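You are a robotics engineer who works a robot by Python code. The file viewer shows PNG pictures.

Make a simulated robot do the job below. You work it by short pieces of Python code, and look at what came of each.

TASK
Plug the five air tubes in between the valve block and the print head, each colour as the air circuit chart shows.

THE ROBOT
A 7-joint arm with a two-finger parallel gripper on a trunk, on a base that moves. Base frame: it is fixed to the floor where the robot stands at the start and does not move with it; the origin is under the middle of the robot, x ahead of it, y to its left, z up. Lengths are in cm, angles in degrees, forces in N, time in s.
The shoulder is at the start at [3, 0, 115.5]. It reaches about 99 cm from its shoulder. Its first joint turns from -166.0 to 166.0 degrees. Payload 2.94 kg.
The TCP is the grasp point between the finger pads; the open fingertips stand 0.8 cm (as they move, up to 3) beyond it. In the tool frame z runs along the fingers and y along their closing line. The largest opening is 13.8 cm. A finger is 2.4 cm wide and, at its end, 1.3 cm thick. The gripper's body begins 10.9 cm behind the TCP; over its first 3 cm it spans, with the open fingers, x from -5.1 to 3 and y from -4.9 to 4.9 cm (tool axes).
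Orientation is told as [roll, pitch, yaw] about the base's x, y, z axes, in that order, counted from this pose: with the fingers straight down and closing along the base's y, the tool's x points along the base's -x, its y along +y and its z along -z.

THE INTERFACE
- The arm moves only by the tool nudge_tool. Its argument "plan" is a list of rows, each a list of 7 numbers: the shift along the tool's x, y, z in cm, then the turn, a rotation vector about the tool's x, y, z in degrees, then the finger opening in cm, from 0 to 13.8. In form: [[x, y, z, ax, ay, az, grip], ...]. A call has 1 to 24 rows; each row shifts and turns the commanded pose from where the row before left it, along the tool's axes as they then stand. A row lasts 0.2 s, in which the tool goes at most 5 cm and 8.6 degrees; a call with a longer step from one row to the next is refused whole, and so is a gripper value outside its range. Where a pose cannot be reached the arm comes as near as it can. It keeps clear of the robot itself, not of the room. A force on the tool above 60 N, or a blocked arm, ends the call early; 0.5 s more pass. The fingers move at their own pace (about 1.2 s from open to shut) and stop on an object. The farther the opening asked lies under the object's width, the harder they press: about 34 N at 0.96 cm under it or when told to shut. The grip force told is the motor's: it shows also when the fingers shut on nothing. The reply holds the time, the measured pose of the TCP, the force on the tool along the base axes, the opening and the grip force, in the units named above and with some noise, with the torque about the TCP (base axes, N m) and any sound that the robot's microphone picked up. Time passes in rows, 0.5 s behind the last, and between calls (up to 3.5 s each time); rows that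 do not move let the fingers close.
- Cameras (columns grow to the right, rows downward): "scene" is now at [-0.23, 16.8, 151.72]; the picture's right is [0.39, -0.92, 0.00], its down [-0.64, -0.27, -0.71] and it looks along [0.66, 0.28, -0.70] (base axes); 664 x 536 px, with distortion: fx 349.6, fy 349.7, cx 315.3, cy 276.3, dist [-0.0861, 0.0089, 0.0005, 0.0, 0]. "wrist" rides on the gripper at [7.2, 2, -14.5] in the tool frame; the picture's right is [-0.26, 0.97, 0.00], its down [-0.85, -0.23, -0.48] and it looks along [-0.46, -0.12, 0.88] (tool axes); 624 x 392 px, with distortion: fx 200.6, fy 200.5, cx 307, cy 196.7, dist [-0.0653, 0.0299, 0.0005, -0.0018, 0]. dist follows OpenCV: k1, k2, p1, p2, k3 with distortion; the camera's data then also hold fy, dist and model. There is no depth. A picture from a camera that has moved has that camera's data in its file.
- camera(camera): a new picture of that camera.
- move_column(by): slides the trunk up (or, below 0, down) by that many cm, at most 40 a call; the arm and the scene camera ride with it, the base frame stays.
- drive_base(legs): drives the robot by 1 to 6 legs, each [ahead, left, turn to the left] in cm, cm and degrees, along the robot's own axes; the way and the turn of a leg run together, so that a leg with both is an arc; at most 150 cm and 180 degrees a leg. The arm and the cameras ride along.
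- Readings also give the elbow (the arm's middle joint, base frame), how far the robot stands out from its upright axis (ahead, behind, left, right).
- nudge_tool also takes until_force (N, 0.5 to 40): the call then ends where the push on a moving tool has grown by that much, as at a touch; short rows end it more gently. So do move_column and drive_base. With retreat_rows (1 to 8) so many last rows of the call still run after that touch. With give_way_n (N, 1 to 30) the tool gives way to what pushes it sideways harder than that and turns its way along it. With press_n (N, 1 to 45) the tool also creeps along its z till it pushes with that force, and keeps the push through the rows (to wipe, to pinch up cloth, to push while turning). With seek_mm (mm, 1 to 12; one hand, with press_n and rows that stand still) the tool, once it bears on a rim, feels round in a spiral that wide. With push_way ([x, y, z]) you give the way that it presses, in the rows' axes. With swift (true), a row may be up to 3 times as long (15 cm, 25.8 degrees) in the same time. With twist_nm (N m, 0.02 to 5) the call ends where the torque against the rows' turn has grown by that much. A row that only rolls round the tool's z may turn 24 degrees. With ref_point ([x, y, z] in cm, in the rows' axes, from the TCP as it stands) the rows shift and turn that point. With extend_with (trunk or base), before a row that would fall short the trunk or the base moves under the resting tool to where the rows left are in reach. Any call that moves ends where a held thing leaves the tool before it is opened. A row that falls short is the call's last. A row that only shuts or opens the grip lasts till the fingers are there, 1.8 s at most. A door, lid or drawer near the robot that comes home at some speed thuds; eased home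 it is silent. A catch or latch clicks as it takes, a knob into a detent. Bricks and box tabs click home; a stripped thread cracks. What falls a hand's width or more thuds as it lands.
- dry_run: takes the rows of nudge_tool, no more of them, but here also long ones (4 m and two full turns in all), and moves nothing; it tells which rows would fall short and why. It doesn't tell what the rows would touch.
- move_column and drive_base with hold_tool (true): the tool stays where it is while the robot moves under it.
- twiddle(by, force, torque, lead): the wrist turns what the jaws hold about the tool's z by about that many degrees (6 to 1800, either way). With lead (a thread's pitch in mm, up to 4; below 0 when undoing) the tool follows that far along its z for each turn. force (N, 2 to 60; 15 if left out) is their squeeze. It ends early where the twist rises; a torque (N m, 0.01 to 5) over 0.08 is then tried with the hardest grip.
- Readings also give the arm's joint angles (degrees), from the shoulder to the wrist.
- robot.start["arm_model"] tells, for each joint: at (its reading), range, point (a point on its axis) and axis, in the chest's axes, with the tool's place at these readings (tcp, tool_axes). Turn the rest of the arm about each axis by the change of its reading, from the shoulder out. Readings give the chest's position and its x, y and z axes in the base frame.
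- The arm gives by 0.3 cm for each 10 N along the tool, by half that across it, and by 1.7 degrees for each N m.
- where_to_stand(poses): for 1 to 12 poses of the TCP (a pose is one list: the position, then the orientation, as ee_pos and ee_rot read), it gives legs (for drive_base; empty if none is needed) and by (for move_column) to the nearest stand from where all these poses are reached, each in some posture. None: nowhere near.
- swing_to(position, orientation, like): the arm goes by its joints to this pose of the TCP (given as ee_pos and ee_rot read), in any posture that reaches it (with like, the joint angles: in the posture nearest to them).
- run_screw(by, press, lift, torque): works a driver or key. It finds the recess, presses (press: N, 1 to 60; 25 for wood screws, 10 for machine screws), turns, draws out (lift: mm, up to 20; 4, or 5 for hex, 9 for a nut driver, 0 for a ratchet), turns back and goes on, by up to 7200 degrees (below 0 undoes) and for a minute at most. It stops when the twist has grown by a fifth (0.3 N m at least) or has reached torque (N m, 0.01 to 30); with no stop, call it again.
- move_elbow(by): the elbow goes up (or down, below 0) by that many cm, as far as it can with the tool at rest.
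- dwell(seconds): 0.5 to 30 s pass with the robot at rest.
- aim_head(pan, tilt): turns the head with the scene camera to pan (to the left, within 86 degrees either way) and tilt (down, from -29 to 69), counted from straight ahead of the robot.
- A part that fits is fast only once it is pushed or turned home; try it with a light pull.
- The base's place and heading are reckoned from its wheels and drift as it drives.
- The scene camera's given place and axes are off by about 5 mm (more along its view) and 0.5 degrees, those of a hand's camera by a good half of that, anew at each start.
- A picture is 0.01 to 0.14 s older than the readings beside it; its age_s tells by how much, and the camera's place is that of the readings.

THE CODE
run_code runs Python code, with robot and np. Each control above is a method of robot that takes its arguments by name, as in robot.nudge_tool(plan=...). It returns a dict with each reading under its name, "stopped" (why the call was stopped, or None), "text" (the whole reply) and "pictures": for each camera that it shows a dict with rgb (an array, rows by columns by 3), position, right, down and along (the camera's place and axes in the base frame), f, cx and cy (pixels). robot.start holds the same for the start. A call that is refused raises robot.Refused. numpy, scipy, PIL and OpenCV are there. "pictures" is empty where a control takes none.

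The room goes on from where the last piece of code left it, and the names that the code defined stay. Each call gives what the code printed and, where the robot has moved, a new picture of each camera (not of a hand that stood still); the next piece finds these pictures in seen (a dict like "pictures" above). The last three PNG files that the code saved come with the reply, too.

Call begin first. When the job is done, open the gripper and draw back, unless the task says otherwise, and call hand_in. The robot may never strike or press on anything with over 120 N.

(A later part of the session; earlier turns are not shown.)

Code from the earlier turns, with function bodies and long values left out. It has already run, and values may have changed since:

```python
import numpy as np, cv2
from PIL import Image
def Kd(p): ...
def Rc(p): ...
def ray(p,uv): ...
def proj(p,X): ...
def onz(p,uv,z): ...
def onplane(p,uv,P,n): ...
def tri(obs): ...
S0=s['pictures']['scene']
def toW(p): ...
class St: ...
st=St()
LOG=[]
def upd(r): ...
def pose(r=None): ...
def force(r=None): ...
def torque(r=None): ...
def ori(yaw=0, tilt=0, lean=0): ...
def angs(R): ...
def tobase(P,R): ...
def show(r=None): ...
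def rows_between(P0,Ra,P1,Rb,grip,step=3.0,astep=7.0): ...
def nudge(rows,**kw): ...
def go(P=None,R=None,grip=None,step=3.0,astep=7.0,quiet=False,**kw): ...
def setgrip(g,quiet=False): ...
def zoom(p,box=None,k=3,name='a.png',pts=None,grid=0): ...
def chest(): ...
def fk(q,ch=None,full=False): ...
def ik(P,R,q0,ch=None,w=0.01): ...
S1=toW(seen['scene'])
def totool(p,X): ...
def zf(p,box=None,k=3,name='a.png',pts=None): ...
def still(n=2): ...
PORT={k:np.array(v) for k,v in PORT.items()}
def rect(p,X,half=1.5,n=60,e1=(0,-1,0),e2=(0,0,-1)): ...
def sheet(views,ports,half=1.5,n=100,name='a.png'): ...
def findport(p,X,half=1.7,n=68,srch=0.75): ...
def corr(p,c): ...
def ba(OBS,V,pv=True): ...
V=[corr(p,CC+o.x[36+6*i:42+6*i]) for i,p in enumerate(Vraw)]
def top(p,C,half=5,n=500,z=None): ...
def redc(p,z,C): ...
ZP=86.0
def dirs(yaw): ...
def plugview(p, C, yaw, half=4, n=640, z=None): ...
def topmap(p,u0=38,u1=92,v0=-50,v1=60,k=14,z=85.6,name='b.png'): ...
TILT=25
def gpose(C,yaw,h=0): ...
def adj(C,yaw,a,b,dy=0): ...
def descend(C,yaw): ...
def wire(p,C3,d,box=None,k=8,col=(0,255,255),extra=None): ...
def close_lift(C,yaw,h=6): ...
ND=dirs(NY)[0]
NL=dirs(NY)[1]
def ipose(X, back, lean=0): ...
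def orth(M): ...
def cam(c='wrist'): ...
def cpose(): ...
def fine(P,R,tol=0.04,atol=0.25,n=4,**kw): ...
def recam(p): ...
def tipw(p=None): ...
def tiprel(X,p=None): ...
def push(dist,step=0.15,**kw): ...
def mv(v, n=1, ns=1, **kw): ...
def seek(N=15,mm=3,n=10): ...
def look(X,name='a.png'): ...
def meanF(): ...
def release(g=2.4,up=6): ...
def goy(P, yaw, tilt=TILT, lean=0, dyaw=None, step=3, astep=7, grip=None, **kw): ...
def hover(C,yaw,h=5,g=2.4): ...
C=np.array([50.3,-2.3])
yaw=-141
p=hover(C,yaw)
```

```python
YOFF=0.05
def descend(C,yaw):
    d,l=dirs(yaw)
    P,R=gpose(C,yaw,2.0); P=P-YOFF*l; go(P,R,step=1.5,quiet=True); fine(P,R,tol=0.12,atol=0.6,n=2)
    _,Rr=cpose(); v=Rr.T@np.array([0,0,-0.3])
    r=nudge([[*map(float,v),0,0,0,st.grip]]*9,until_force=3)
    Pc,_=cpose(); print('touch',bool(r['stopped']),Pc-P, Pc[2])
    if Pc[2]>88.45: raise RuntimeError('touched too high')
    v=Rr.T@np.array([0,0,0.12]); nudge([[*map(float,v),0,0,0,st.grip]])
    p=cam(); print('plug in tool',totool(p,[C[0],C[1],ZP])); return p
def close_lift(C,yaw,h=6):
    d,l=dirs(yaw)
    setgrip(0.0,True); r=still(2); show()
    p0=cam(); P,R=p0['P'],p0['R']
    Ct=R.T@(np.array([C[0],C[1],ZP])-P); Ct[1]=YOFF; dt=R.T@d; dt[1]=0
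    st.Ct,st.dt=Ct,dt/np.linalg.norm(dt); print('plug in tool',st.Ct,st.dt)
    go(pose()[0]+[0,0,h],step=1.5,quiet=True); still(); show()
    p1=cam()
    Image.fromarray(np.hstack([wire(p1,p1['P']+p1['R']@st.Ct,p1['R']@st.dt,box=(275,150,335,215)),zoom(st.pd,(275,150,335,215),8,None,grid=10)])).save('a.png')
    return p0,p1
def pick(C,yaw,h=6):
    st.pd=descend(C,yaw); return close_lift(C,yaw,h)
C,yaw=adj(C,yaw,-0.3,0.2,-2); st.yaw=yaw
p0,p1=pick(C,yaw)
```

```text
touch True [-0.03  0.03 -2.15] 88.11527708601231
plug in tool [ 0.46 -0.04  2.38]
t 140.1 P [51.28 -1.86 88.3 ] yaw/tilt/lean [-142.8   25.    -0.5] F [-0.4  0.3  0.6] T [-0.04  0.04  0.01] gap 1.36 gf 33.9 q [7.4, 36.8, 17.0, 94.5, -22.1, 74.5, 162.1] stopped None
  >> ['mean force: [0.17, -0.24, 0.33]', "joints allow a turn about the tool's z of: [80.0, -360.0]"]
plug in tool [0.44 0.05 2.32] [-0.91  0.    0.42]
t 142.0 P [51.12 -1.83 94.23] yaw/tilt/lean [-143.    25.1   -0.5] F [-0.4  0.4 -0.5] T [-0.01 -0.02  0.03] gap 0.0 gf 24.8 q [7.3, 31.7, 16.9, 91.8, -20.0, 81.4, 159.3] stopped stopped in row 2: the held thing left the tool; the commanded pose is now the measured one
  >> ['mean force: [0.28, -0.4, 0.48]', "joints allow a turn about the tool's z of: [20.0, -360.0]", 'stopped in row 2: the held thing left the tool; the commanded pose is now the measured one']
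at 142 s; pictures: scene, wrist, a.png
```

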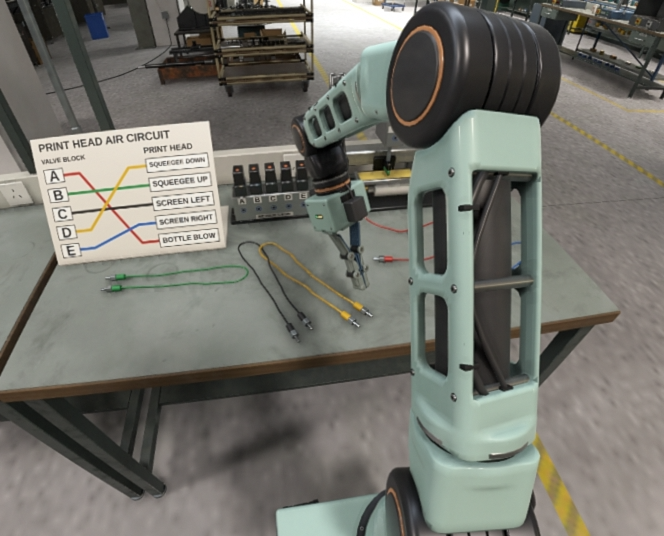

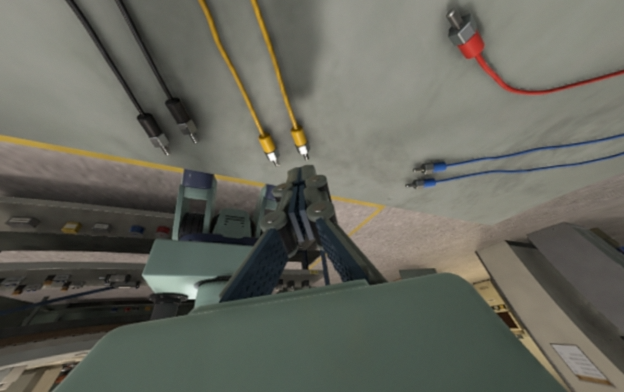

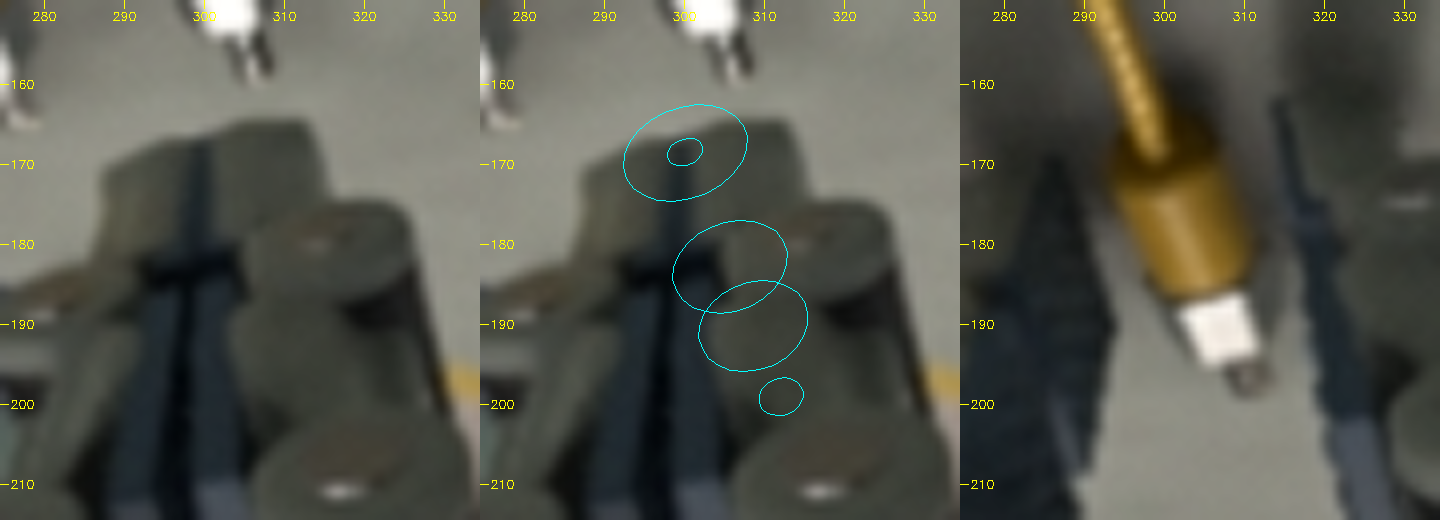

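```python
for l in LOG[-9:]: print(l['time'],pose(l)[0],l['finger_gap'],l['gripper_force'],l['wrist_force'],l['stopped'],[x for x in l['text'].split('\n') if 'heard' in x])
Image.fromarray(np.hstack([wire(p0,p0['P']+p0['R']@st.Ct,p0['R']@st.dt,box=(275,150,335,215)),plugview(p1,C,yaw,5,520)])).save('a.png')
```

```text
134.6 [51.09 -1.87 90.14] 2.44 0.0 [0.8, 0.4, 0.3] None []
135.3 [51.26 -1.87 90.33] 2.44 0.0 [0.3, 0.2, -0.5] None []
136.0 [51.32 -1.74 90.17] 2.44 0.1 [-0.2, 0.1, -1.1] None []
138.3 [51.23 -1.82 88.12] 2.44 0.0 [-0.1, 0.7, 0.4] stopped in row 9: the force on the tool changed by as much as was asked; the commanded pose now lies on the row's line, as far along as the tool got []
138.9 [51.28 -1.86 88.28] 2.44 0.0 [-0.6, 0.3, -0.4] None []
139.6 [51.27 -1.86 88.3 ] 1.36 33.3 [-0.8, -0.2, -0.2] None []
140.1 [51.28 -1.86 88.3 ] 1.36 33.9 [-0.5, 0.0, 0.6] None []
141.4 [51.13 -1.85 94.26] 0.0 25.3 [0.2, -0.6, -0.6] None []
142.0 [51.12 -1.83 94.23] 0.0 24.8 [-0.5, 0.1, -0.5] stopped in row 2: the held thing left the tool; the commanded pose is now the measured one []
at 142 s; pictures: a.png
```

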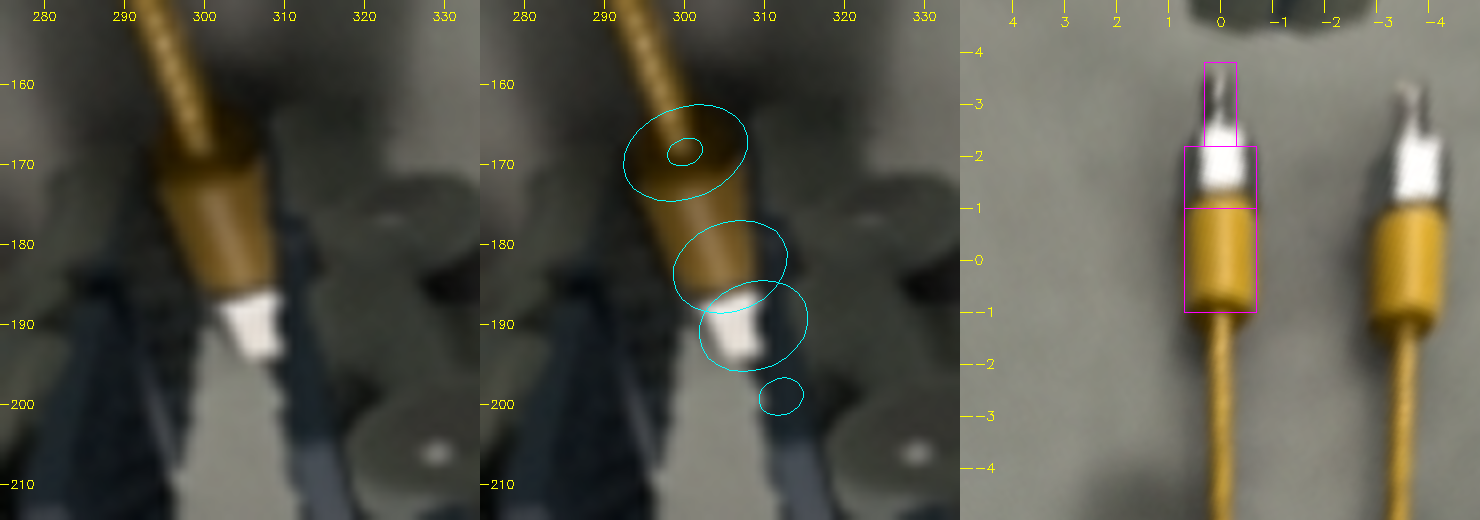

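```python
TILT=18; AOFF=-0.35
def vstep(dz,n,g=None,**kw):
    _,Rr=cpose(); v=Rr.T@np.array([0,0,dz])
    return nudge([[*map(float,v),0,0,0,st.grip if g is None else g]]*n,**kw)
def descend(C,yaw):
    d,l=dirs(yaw)
    P,R=gpose(C,yaw,2.0); P=P-YOFF*l; go(P,R,step=1.5,quiet=True); fine(P,R,tol=0.12,atol=0.6,n=2)
    r=vstep(-0.3,10,until_force=3)
    Pc,_=cpose(); print('touch',bool(r['stopped']),Pc-P, Pc[2])
    if Pc[2]>88.45: raise RuntimeError('touched too high')
    p=cam(); print('plug in tool',totool(p,[C[0],C[1],ZP]))
    setgrip(1.8,True)
    r=vstep(-0.1,6,until_force=3); print('touch2',bool(r['stopped']),cpose()[0][2])
    vstep(-0.05,1)
    return p
def close_lift(C,yaw,h=6):
    d,l=dirs(yaw)
    setgrip(0.0,True); print('F',meanF(),'gap',st.r['finger_gap'])
    p0=cam(); P,R=p0['P'],p0['R']; print(P)
    Ct=R.T@(np.array([C[0],C[1],ZP])-P); Ct[1]=YOFF; dt=R.T@d; dt[1]=0
    st.Ct,st.dt=Ct,dt/np.linalg.norm(dt); print('plug in tool',st.Ct,st.dt)
    vstep(0.5,2); vstep((h-1)/4,4); still(); show()
    p1=cam()
    Image.fromarray(np.hstack([wire(p1,p1['P']+p1['R']@st.Ct,p1['R']@st.dt,box=(275,150,335,215)),zoom(p0,(275,150,335,215),8,None,grid=10)])).save('a.png')
    return p0,p1
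setgrip(2.4,True)
p0,p1=pick(C,yaw)
```

```text
touch True [-0.14  0.06 -2.04] 88.22815162875114
plug in tool [0.43 0.18 2.2 ]
touch2 True 88.17585767461874
F [-0.22  0.38  3.22] gap 1.4
[50.89 -2.14 88.17]
plug in tool [0.44 0.05 2.14] [-0.95  0.    0.31]
t 152.2 P [50.95 -2.28 93.93] yaw/tilt/lean [-142.9   18.1    0.1] F [-0.3 -0.4 -0.7] T [0.   0.   0.01] gap 1.36 gf 34.0 q [9.1, 26.5, 15.7, 98.2, -17.0, 72.9, 156.8] stopped None
  >> ['mean force: [0.17, 0.09, -0.38]', "joints allow a turn about the tool's z of: [20.0, -360.0]"]
at 152 s; pictures: scene, wrist, a.png
```

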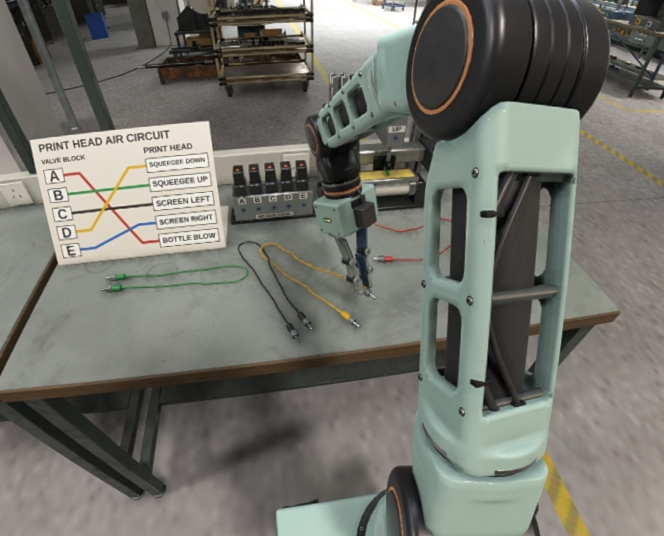

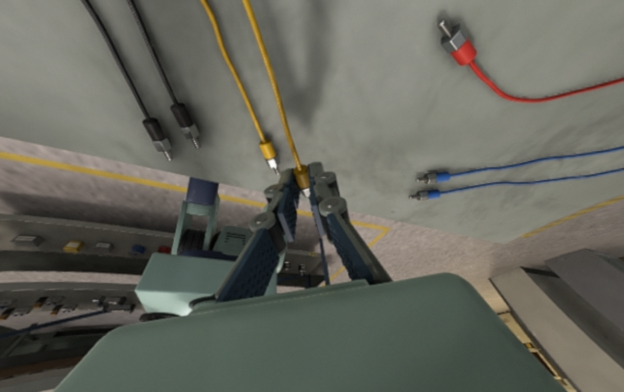

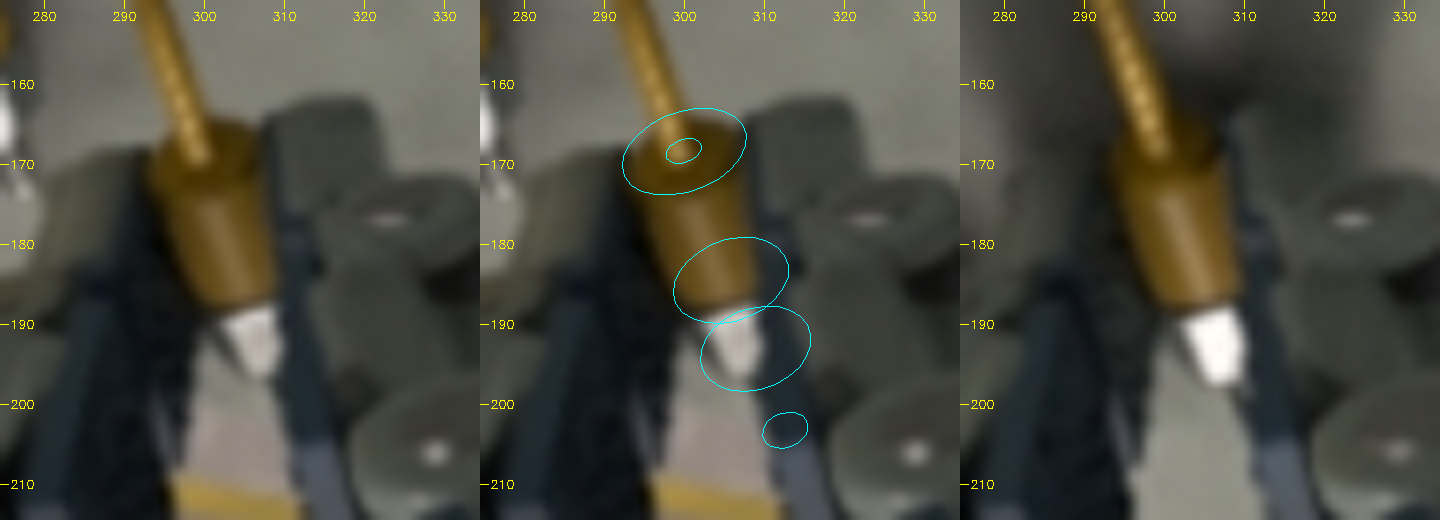

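```python
sc=cam('scene'); q=cam()
Cw=q['P']+q['R']@st.Ct; dw=q['R']@st.dt
c=proj(sc,Cw); box=(int(c[0])-35,int(c[1])-35,int(c[0])+35,int(c[1])+30)
Image.fromarray(wire(sc,Cw,dw,box=box,k=11)).save('a.png')
print(sc['position'])
Image.fromarray(np.hstack([zoom(p0,(285,155,320,205),12,None,grid=5),zoom(p1,(285,155,320,205),12,None,grid=5),zoom(q,(285,155,320,205),12,None,grid=5)])).save('b.png')
```

```text
[  5.29  12.33 141.8 ]
at 152 s; pictures: a.png, b.png
```

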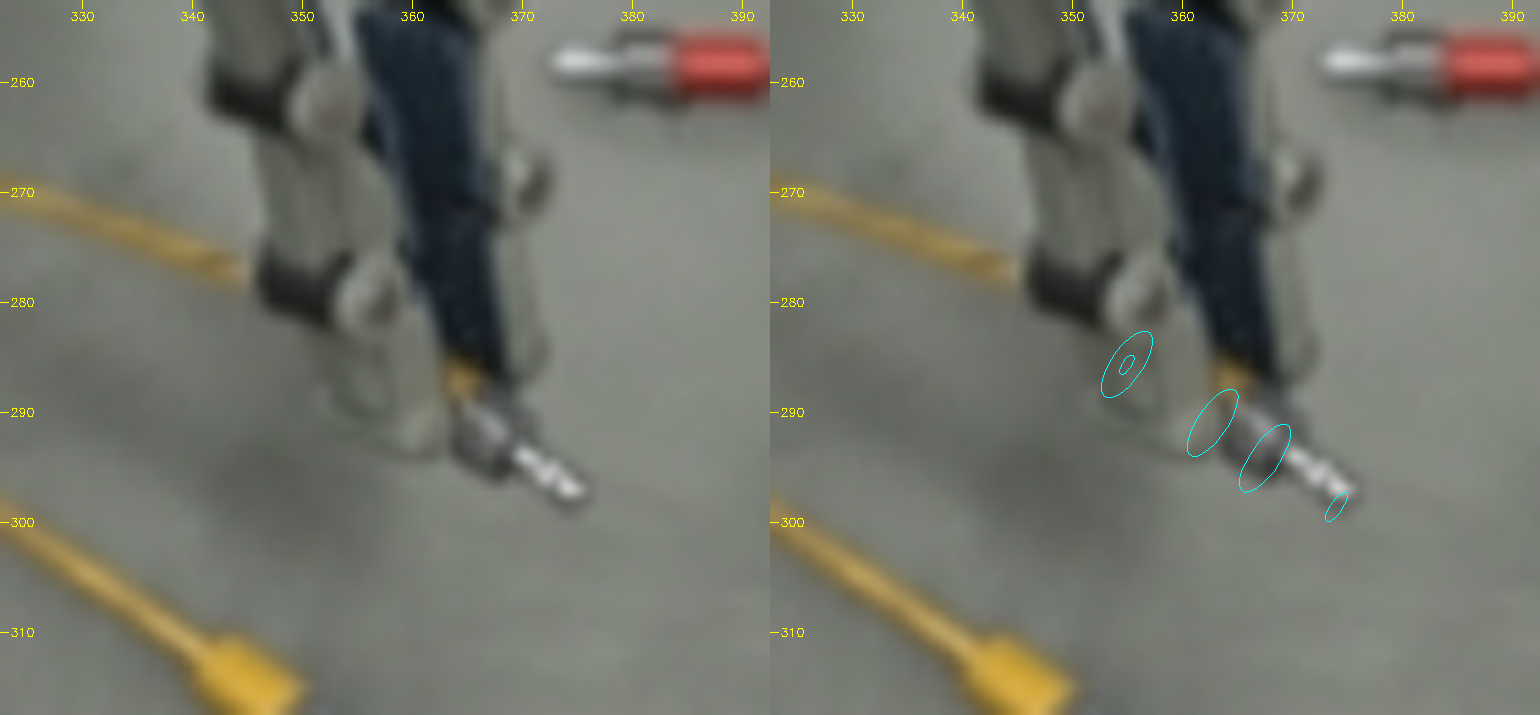

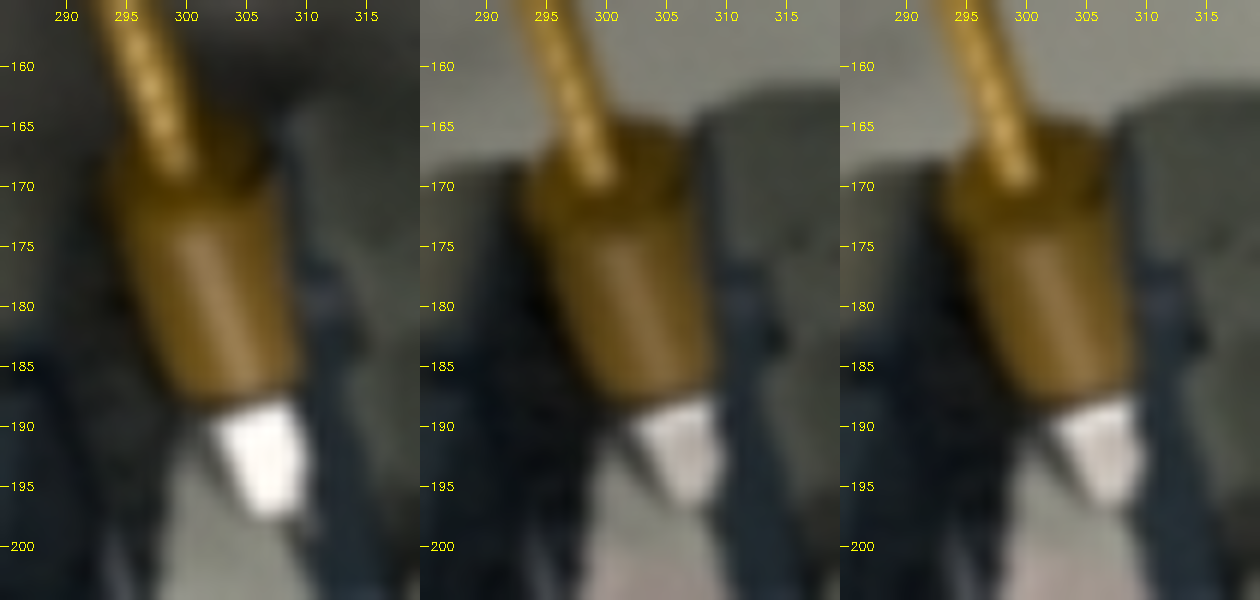

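```python
def pitch_in_hand(deg):
    # + = nose down
    a=np.arcsin(st.dt[2])+np.radians(deg); st.dt=np.array([-np.cos(a),0,np.sin(a)])
AIM=np.array([0,0.17,0.05])
def portcheck(p,names):
    out=[]
    for k in names:
        d=findport(p,PORT[k])
        if d and d['q']<0.2 and d['blue']>6: out.append(d['Y']-PORT[k]); print(k,out[-1],round(d['q'],2),end='; ')
    print(); return np.mean(out,0) if out else np.zeros(3)
def standoff(name,back=3,lean=0,up=1.0):
    X=PORT[name]+AIM; P,R=ipose(X,back,lean); a=angs(R)
    goy(P+[0,0,up],*a,step=1.5,astep=6); fine(P,R,tol=0.12,atol=0.5,n=2); show()
    return X
def held():
    if not 1.2<st.r['finger_gap']<1.7: raise RuntimeError('plug lost')
pitch_in_hand(2.5)
goy((58,0,96),-90,TILT,step=1.5,astep=6); held()
goy((68,6,96),-15,TILT,step=1.5,astep=6); held()
X=standoff('D'); held()
q=look(X); portcheck(q,'ABCDE')
```

```text
t 161.1 P [77.13  9.51 91.64] yaw/tilt/lean [ 0.3 20.9  0. ] F [-0.1 -0.4 -0.5] T [-0.06  0.02 -0.02] gap 1.36 gf 34.3 q [15.0, 50.2, 42.3, 72.6, -45.8, 51.7, 34.4] stopped None
  >> ['mean force: [0.29, -0.1, -0.14]', "joints allow a turn about the tool's z of: [190.0, -210.0]"]
tip rel [-2.91  0.1   0.07] [ 0.27 20.76  0.04]
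A [ 0.    0.02 -0.11] 0.03; B [ 0.    0.01 -0.11] 0.03;
at 161 s; pictures: scene, wrist, a.png
```

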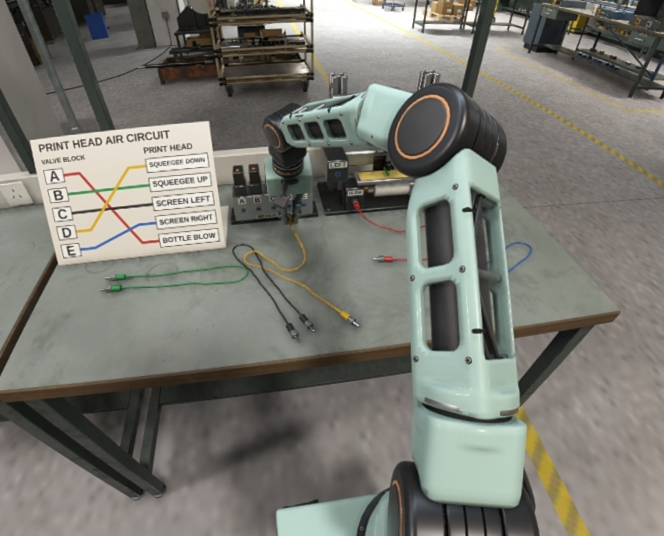

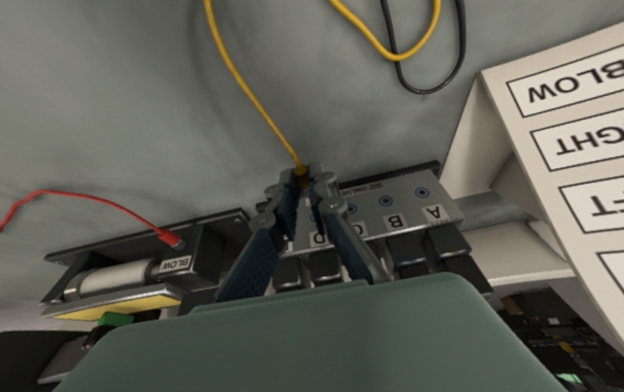

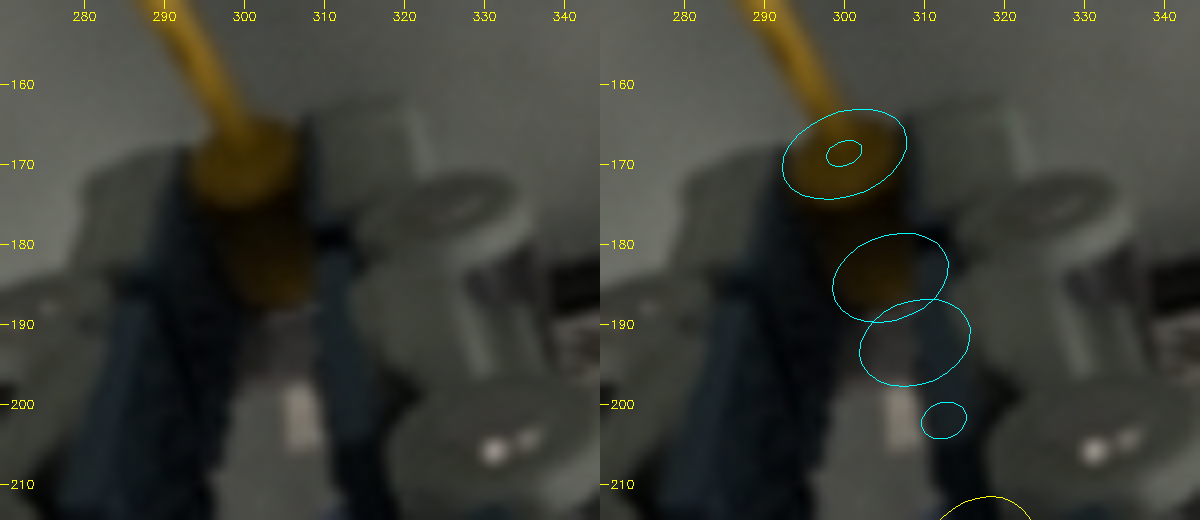

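```python
def set_hand(pitch,Ct=(0.33,0.06,2.24)):
    st.Ct=np.array(Ct,float); a=np.radians(pitch); st.dt=np.array([-np.cos(a),0,np.sin(a)])
set_hand(24.5)
def approach(X,back=0.5,lean=0):
    P,R=ipose(X,1.5,lean); go(P,R,step=1,quiet=True); fine(P,R,tol=0.1,atol=0.5,n=2)
    e=np.mean([tiprel(X)],0); mv((-back-e[0],-0.7*e[1],-0.7*e[2]),n=3,until_force=5)
    print('approach',tiprel(X),st.r['stopped'])
def seek(N=15,mm=3,n=10,ref=True):
    _,R=cpose(); w=R.T@ND
    kw=dict(press_n=N,push_way=list(map(float,w)))
    if mm: kw['seek_mm']=mm
    if ref: kw['ref_point']=list(map(float,st.Ct+3.0*st.dt))
    r=upd(robot.nudge_tool(plan=[[0,0,0,0,0,0,st.grip]]*n,**kw)); show(); return r
X=PORT['D']+AIM+[0,0,-0.04]
approach(X); q=look(X,'b.png')
r=seek(15,3); q=look(X)
```

```text
approach [-0.49  0.16 -0.27] None
tip rel [-0.49  0.16 -0.27] [ 0.79 24.21 -0.03]
t 181.8 P [79.77  9.09 91.02] yaw/tilt/lean [ 0.6 23.7 -0.3] F [-7.7 -2.2  0.8] T [-0.04  0.24 -0.07] gap 1.36 gf 34.1 q [11.9, 51.9, 37.5, 68.7, -44.6, 48.4, 32.5] stopped None
  >> ['mean force: [-6.32, -4.37, 0.41]', "joints allow a turn about the tool's z of: [190.0, -210.0]", 'the tool went since the first touch: [0.17, -0.12, -0.33]']
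tip rel [ 0.06 -0.19 -0.54] [ 0.48 23.67 -0.25]
at 182 s; pictures: scene, wrist, b.png, a.png
```

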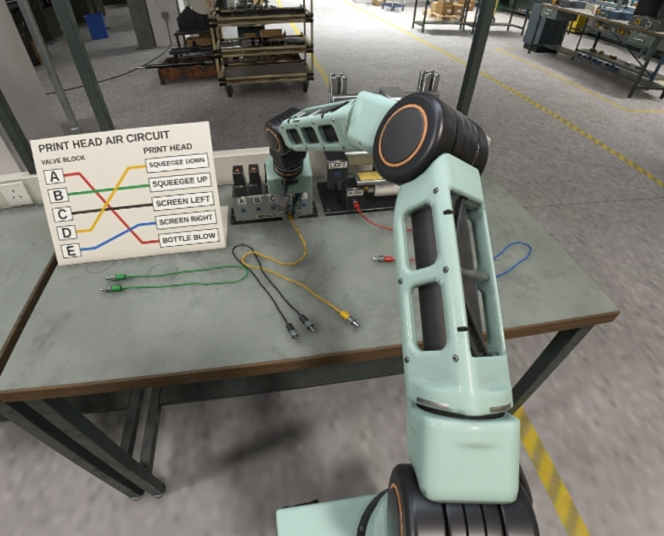

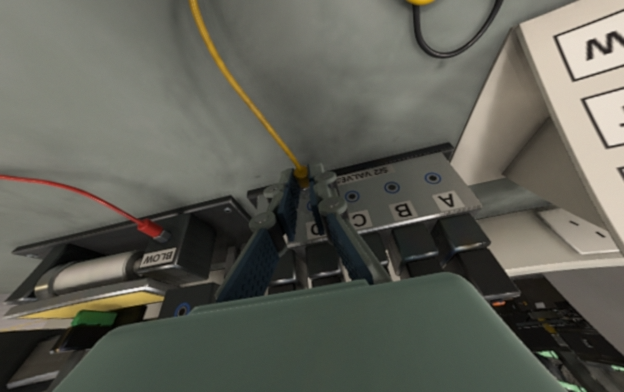

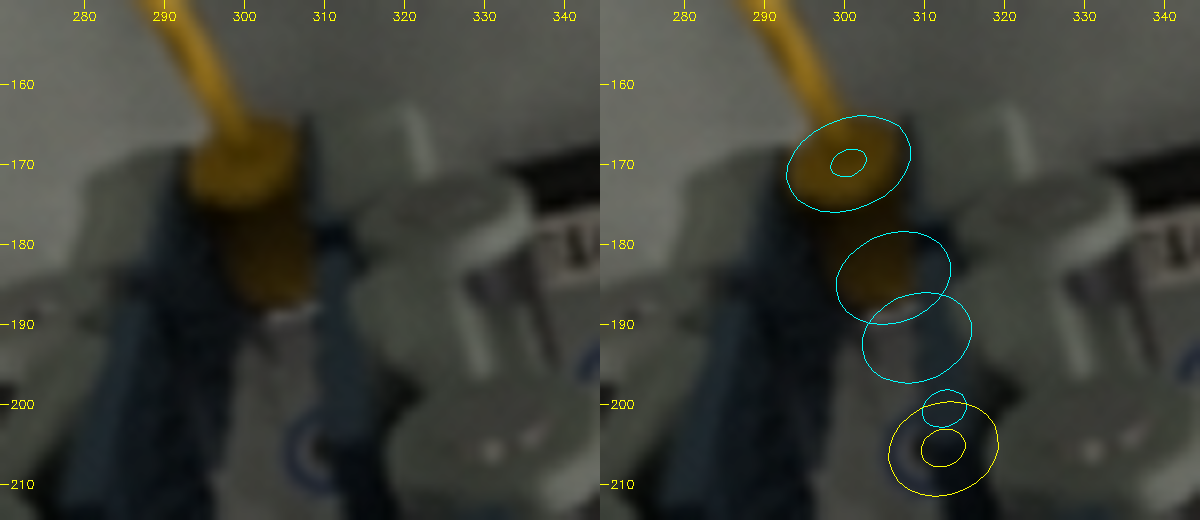

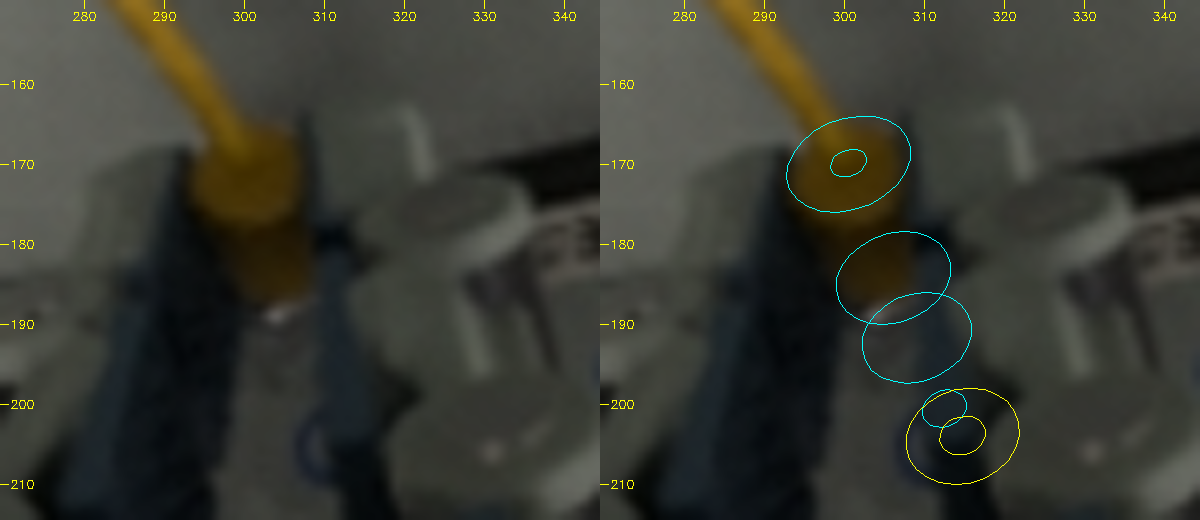

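```python
mv((-3,0,0.5),n=4); held(); show()
q=look(X)
zoom(V[3],(270,150,480,290),7,'b.png',grid=10)
Image.fromarray(np.hstack([zoom(V[12],(330,60,624,330),3,None,grid=20),zoom(V[6],(0,60,300,330),3,None,grid=20)])).save('c.png')
```

```text
t 183.0 P [77.12  9.26 91.57] yaw/tilt/lean [ 0.6 24.3  0.2] F [ 0.5 -0.6 -0.3] T [0.01 0.05 0.  ] gap 1.36 gf 33.8 q [13.9, 46.7, 37.3, 77.7, -44.1, 44.2, 35.5] stopped None
  >> ["joints allow a turn about the tool's z of: [200.0, -220.0]"]
tip rel [-2.7  -0.04  0.09] [ 0.51 24.29  0.2 ]
at 183 s; pictures: scene, wrist, a.png, b.png, c.png
```

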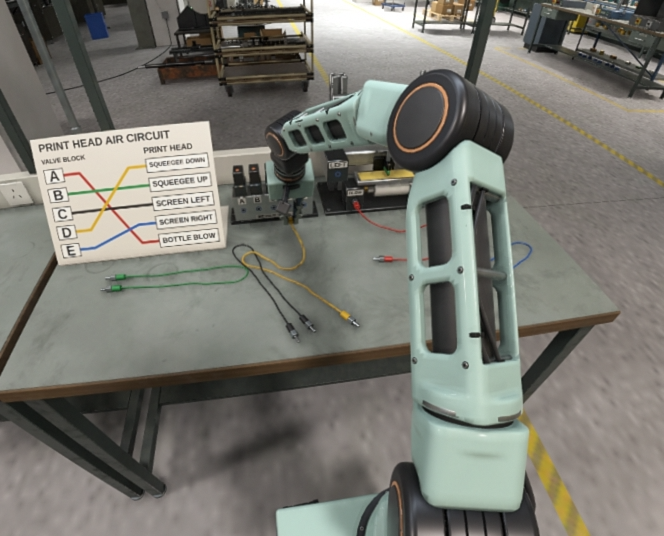

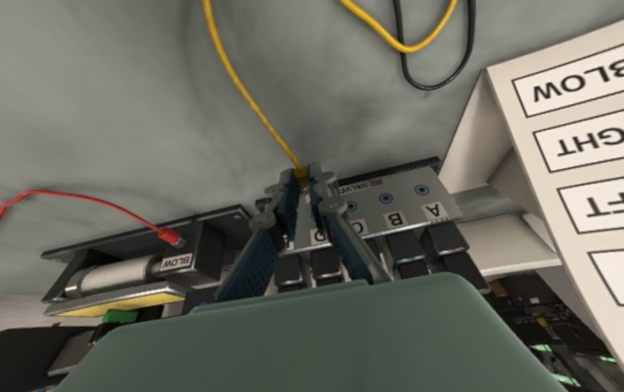

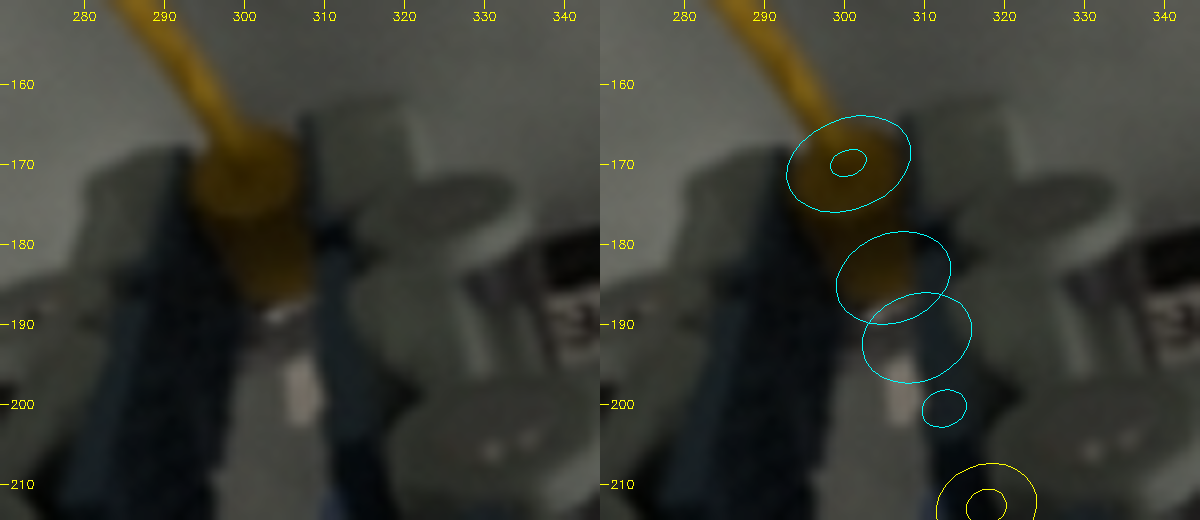

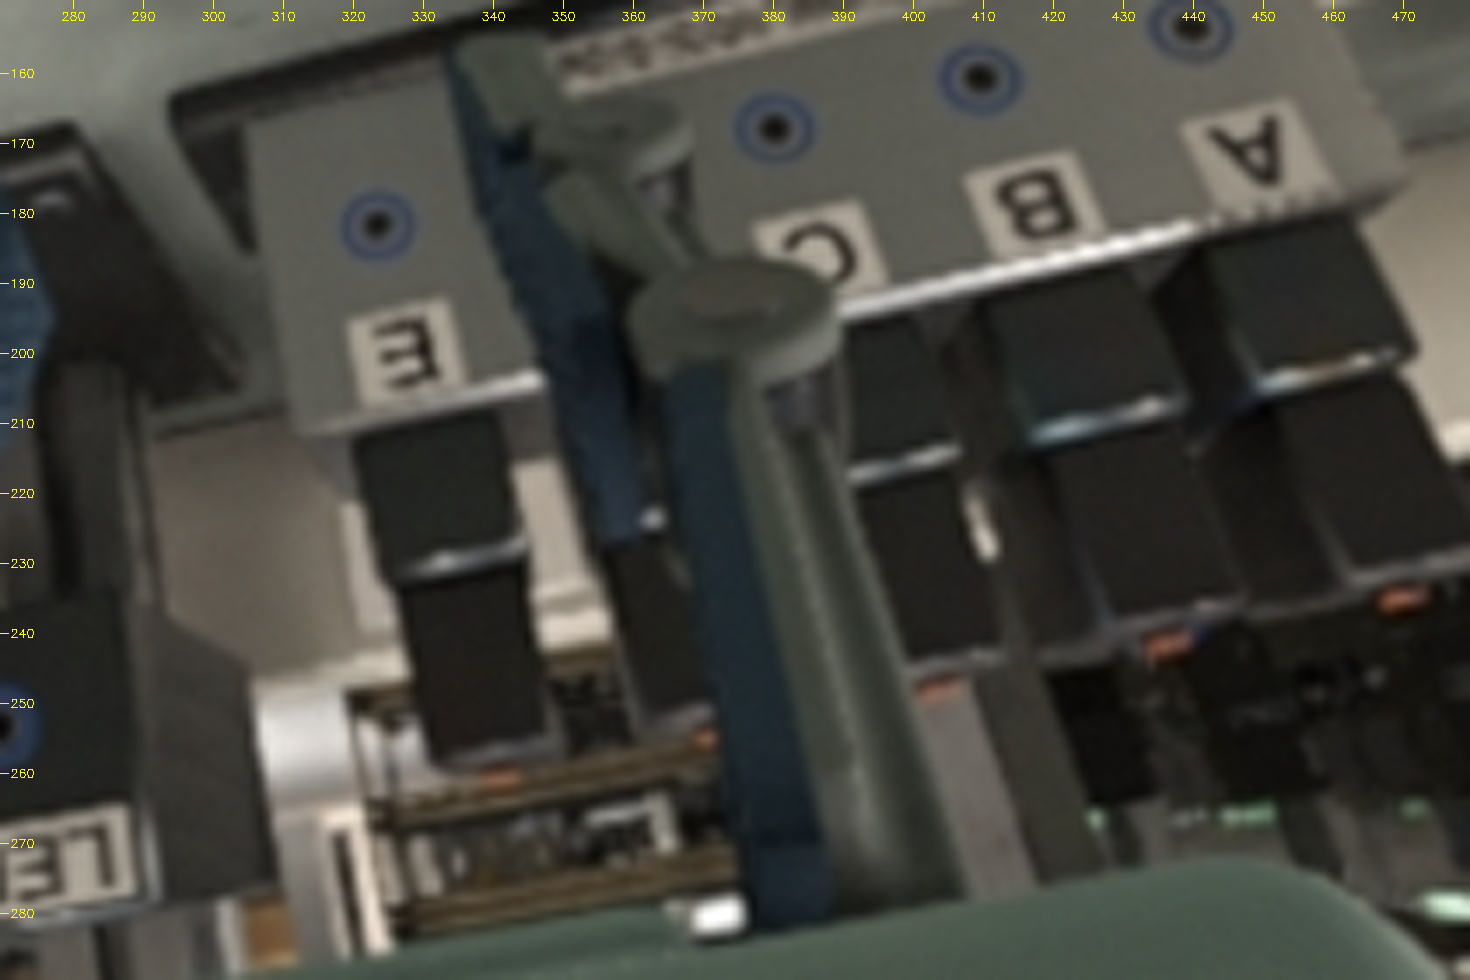

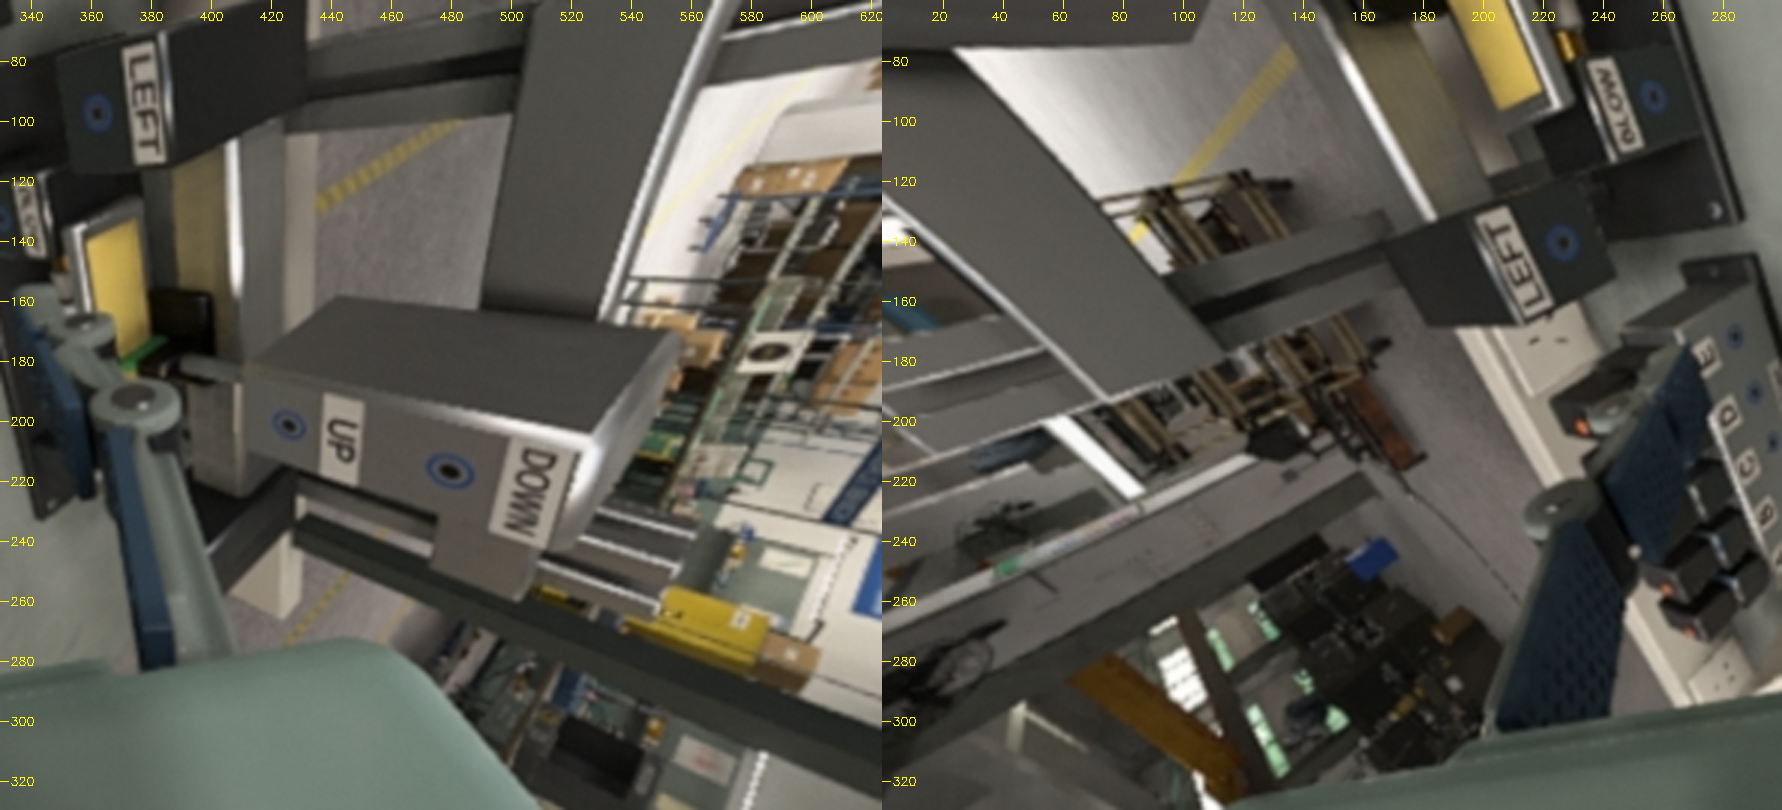

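```python
print('LED E',tri([(V[3],(341,260.5)),(V[6],(232.5,202))]))
print('cyl top front',onplane(V[12],(528,206),PORT['DOWN'],ND), onplane(V[12],(514,247),PORT['DOWN'],ND))
print('cyl bottom front',onplane(V[12],(411,183),PORT['DOWN'],ND))
yl=onplane(V[12],(528,206),PORT['DOWN'],ND)
print('cyl back',onplane(V[12],(555,170),yl,NL),onplane(V[12],(440,158.5),yl,NL))
print('LEFT top',onplane(V[12],(386,117),PORT['LEFT'],ND),onplane(V[12],(384,70),PORT['LEFT'],ND))
print('beam end',tri([(V[6],(111,177)),(V[0],(541*0+395,0))]) if 0 else '')
Sx=toW(seen['scene'])
for n,a,b in [('beam top-left',(325,144.5),(333,132.5))]: print(n,tri([(toW(S0),a),(S1,b)]))
for u in (90,92,94,96): print(u,onplane(V[6],(74,193),np.array([u,0,0]),ND),onplane(S1,(333,132.5),np.array([u,0,0]),ND))
print('block top',onplane(V[3],(390,194),PORT['C'],ND))
```

```text
LED E (array([ 86.14,   5.26, 100.17]), [array([0.2, 0.2]), array([ 0.1, -0.2])])
cyl top front [ 84.43 -15.1  115.69] [ 84.48 -20.36 115.66]
cyl bottom front [ 84.44 -15.46 104.3 ]
cyl back [ 92.45 -15.04 115.69] [ 92.35 -15.04 104.3 ]
LEFT top [ 84.35  -6.51 101.19] [ 84.31  -1.17 101.52]
beam end 
beam top-left (array([ 64.53,   1.19, 127.05]), [array([-0.1,  0.3]), array([ 0.1, -0.2])])
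90 [ 90.03  -4.15 113.77] [ 90.03  -3.57 116.41]
92 [ 92.03  -3.98 113.78] [ 92.03  -3.94 115.57]
94 [ 94.03  -3.8  113.79] [ 94.04  -4.32 114.74]
96 [ 96.03  -3.63 113.8 ] [ 96.04  -4.69 113.91]
block top [84.16 13.36 93.36]
at 183 s; pictures: none, as the robot has not moved
```

```python
goy((73,8,90),0,31,step=1.5); 
r=vstep(-0.25,10,until_force=2.5); show()
q=cam(); Cw=q['P']+q['R']@st.Ct; print(Cw)
setgrip(2.4,True); vstep(1,4)
TILT=4; AOFF=0.0
C=Cw[:2].copy(); yaw=0
p=hover(C,yaw)
```

```text
t 186.5 P [72.91  7.97 88.13] yaw/tilt/lean [ 0.  31.1 -0.3] F [0.  0.2 0.1] T [ 0.01 -0.03  0.01] gap 1.36 gf 34.0 q [10.4, 38.3, 26.0, 97.8, -54.6, 23.9, 52.9] stopped stopped in row 9: the force on the tool changed by as much as was asked; the commanded pose now lies on the row's line, as far along as the tool got
  >> ["joints allow a turn about the tool's z of: [210.0, -230.0]", "stopped in row 9: the force on the tool changed by as much as was asked; the commanded pose now lies on the row's line, as far along as the tool got"]
[73.76  8.29 86.04]
t 189.4 P [73.77  8.32 93.48] yaw/tilt/lean [-0.  25.   0.2] F [ 0.3  0.4 -0.1] T [-0.05 -0.   -0.01] gap 2.45 gf 0.1 q [16.3, 39.5, 36.6, 86.9, -42.0, 40.6, 37.0] stopped None
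  >> ['mean force: [0.12, -0.54, -0.25]', "joints allow a turn about the tool's z of: [200.0, -220.0]"]
at 189 s; pictures: scene, wrist, a.png
```

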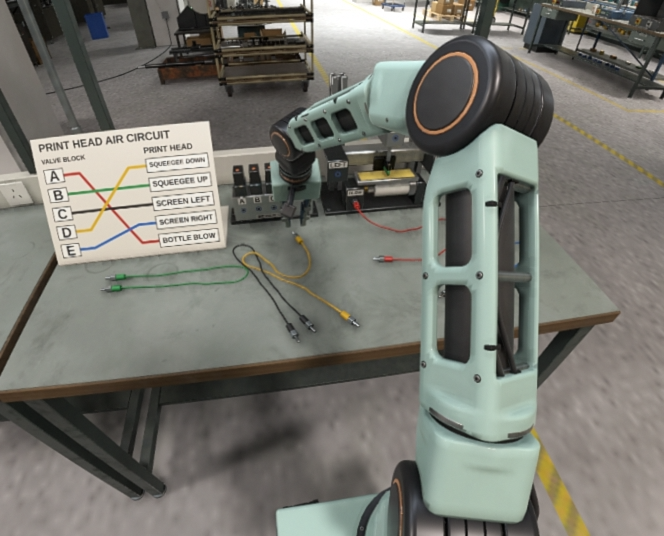

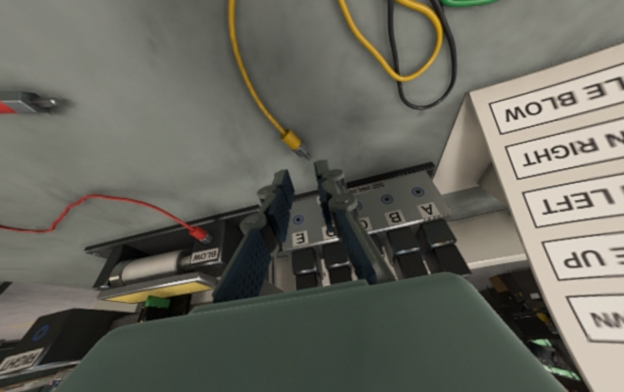

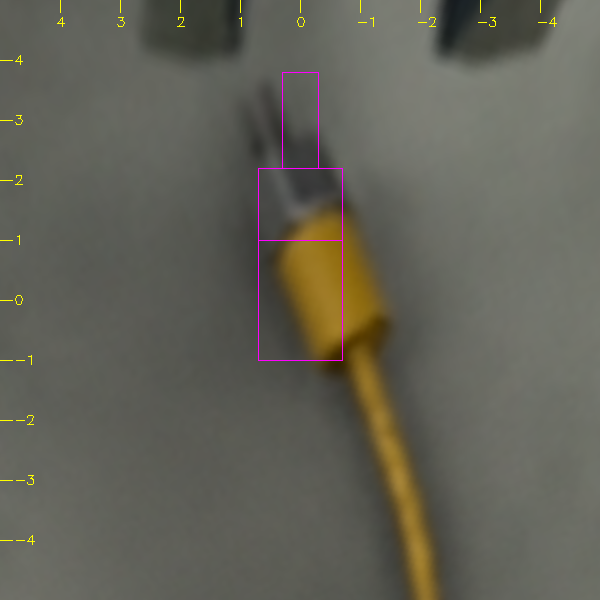

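```python
def hover(C,yaw,h=5,g=2.4):
    P,R=gpose(C,yaw,h); goy(P,yaw,TILT,grip=g); still(1); show()
    p=cam(); Image.fromarray(plugview(p,C,yaw,5,600)).save('a.png'); return p
C,yaw=adj(C,yaw,0.08,-0.6,22)
p=hover(C,yaw,h=7)
```

```text
t 191.6 P [73.84  7.81 95.15] yaw/tilt/lean [21.8  3.8  0.2] F [ 0.3 -0.2 -0.5] T [ 0.02 -0.01  0.03] gap 2.41 gf 0.0 q [12.5, 55.5, 44.2, 52.8, -35.1, 78.8, -0.1] stopped None
  >> ['mean force: [-0.2, 0.07, -0.02]', "joints allow a turn about the tool's z of: [190.0, -180.0]"]
at 192 s; pictures: scene, wrist, a.png
```

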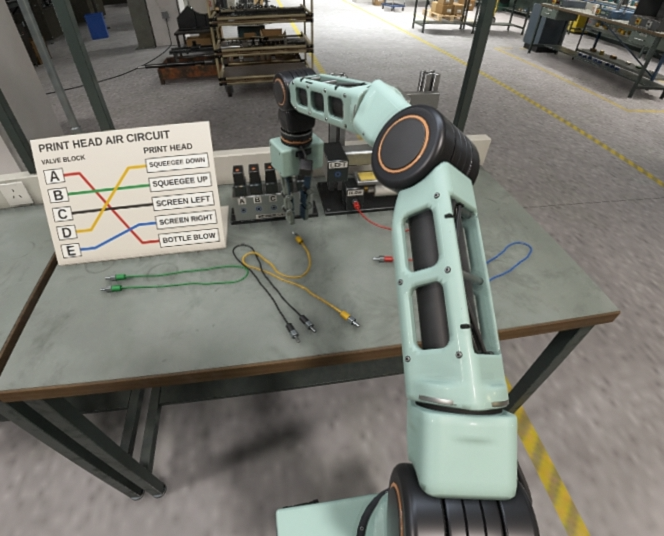

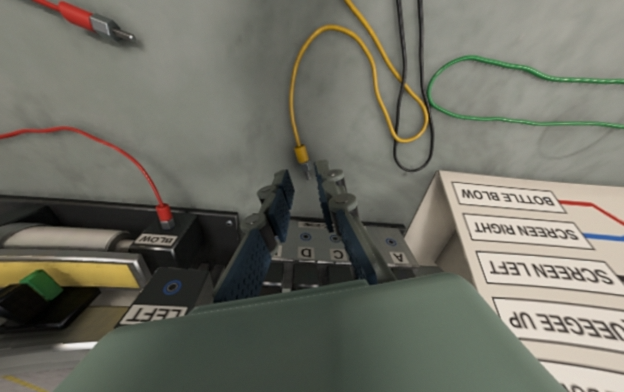

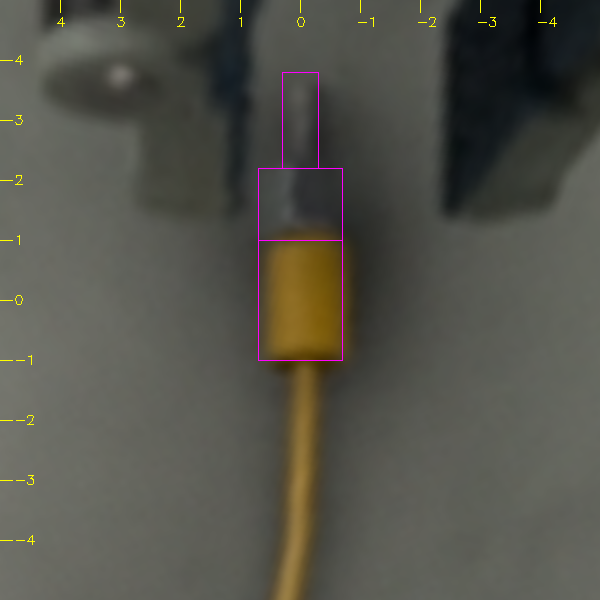

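```python
AOFF=0.2
C,yaw=adj(C,yaw,-0.05,-0.1,1); st.yaw=yaw
p0,p1=pick(C,yaw)
upd(robot.dwell(seconds=3)); q=cam()
Image.fromarray(np.hstack([zoom(a,(280,145,320,210),10,None,grid=5) for a in (st.pd,p0,p1,q)])).save('b.png')
```

```text
touch True [-0.11 -0.02 -2.33] 87.93818043059701
plug in tool [0.23 0.03 1.93]
touch2 True 87.86808662833336
F [ 0.27 -0.04  2.41] gap 1.58
[73.93  7.66 87.76]
plug in tool [0.24 0.05 1.75] [-1.    0.    0.07]
t 203.4 P [74.17  7.62 93.86] yaw/tilt/lean [22.8  3.9  0. ] F [ 0.1 -0.2 -0.5] T [0.01 0.04 0.01] gap 1.58 gf 34.2 q [12.5, 56.4, 43.7, 53.1, -35.5, 77.5, -0.9] stopped None
  >> ['mean force: [-0.24, -0.2, -0.07]', "joints allow a turn about the tool's z of: [190.0, -180.0]"]
at 206 s; pictures: scene, wrist, a.png, b.png
```

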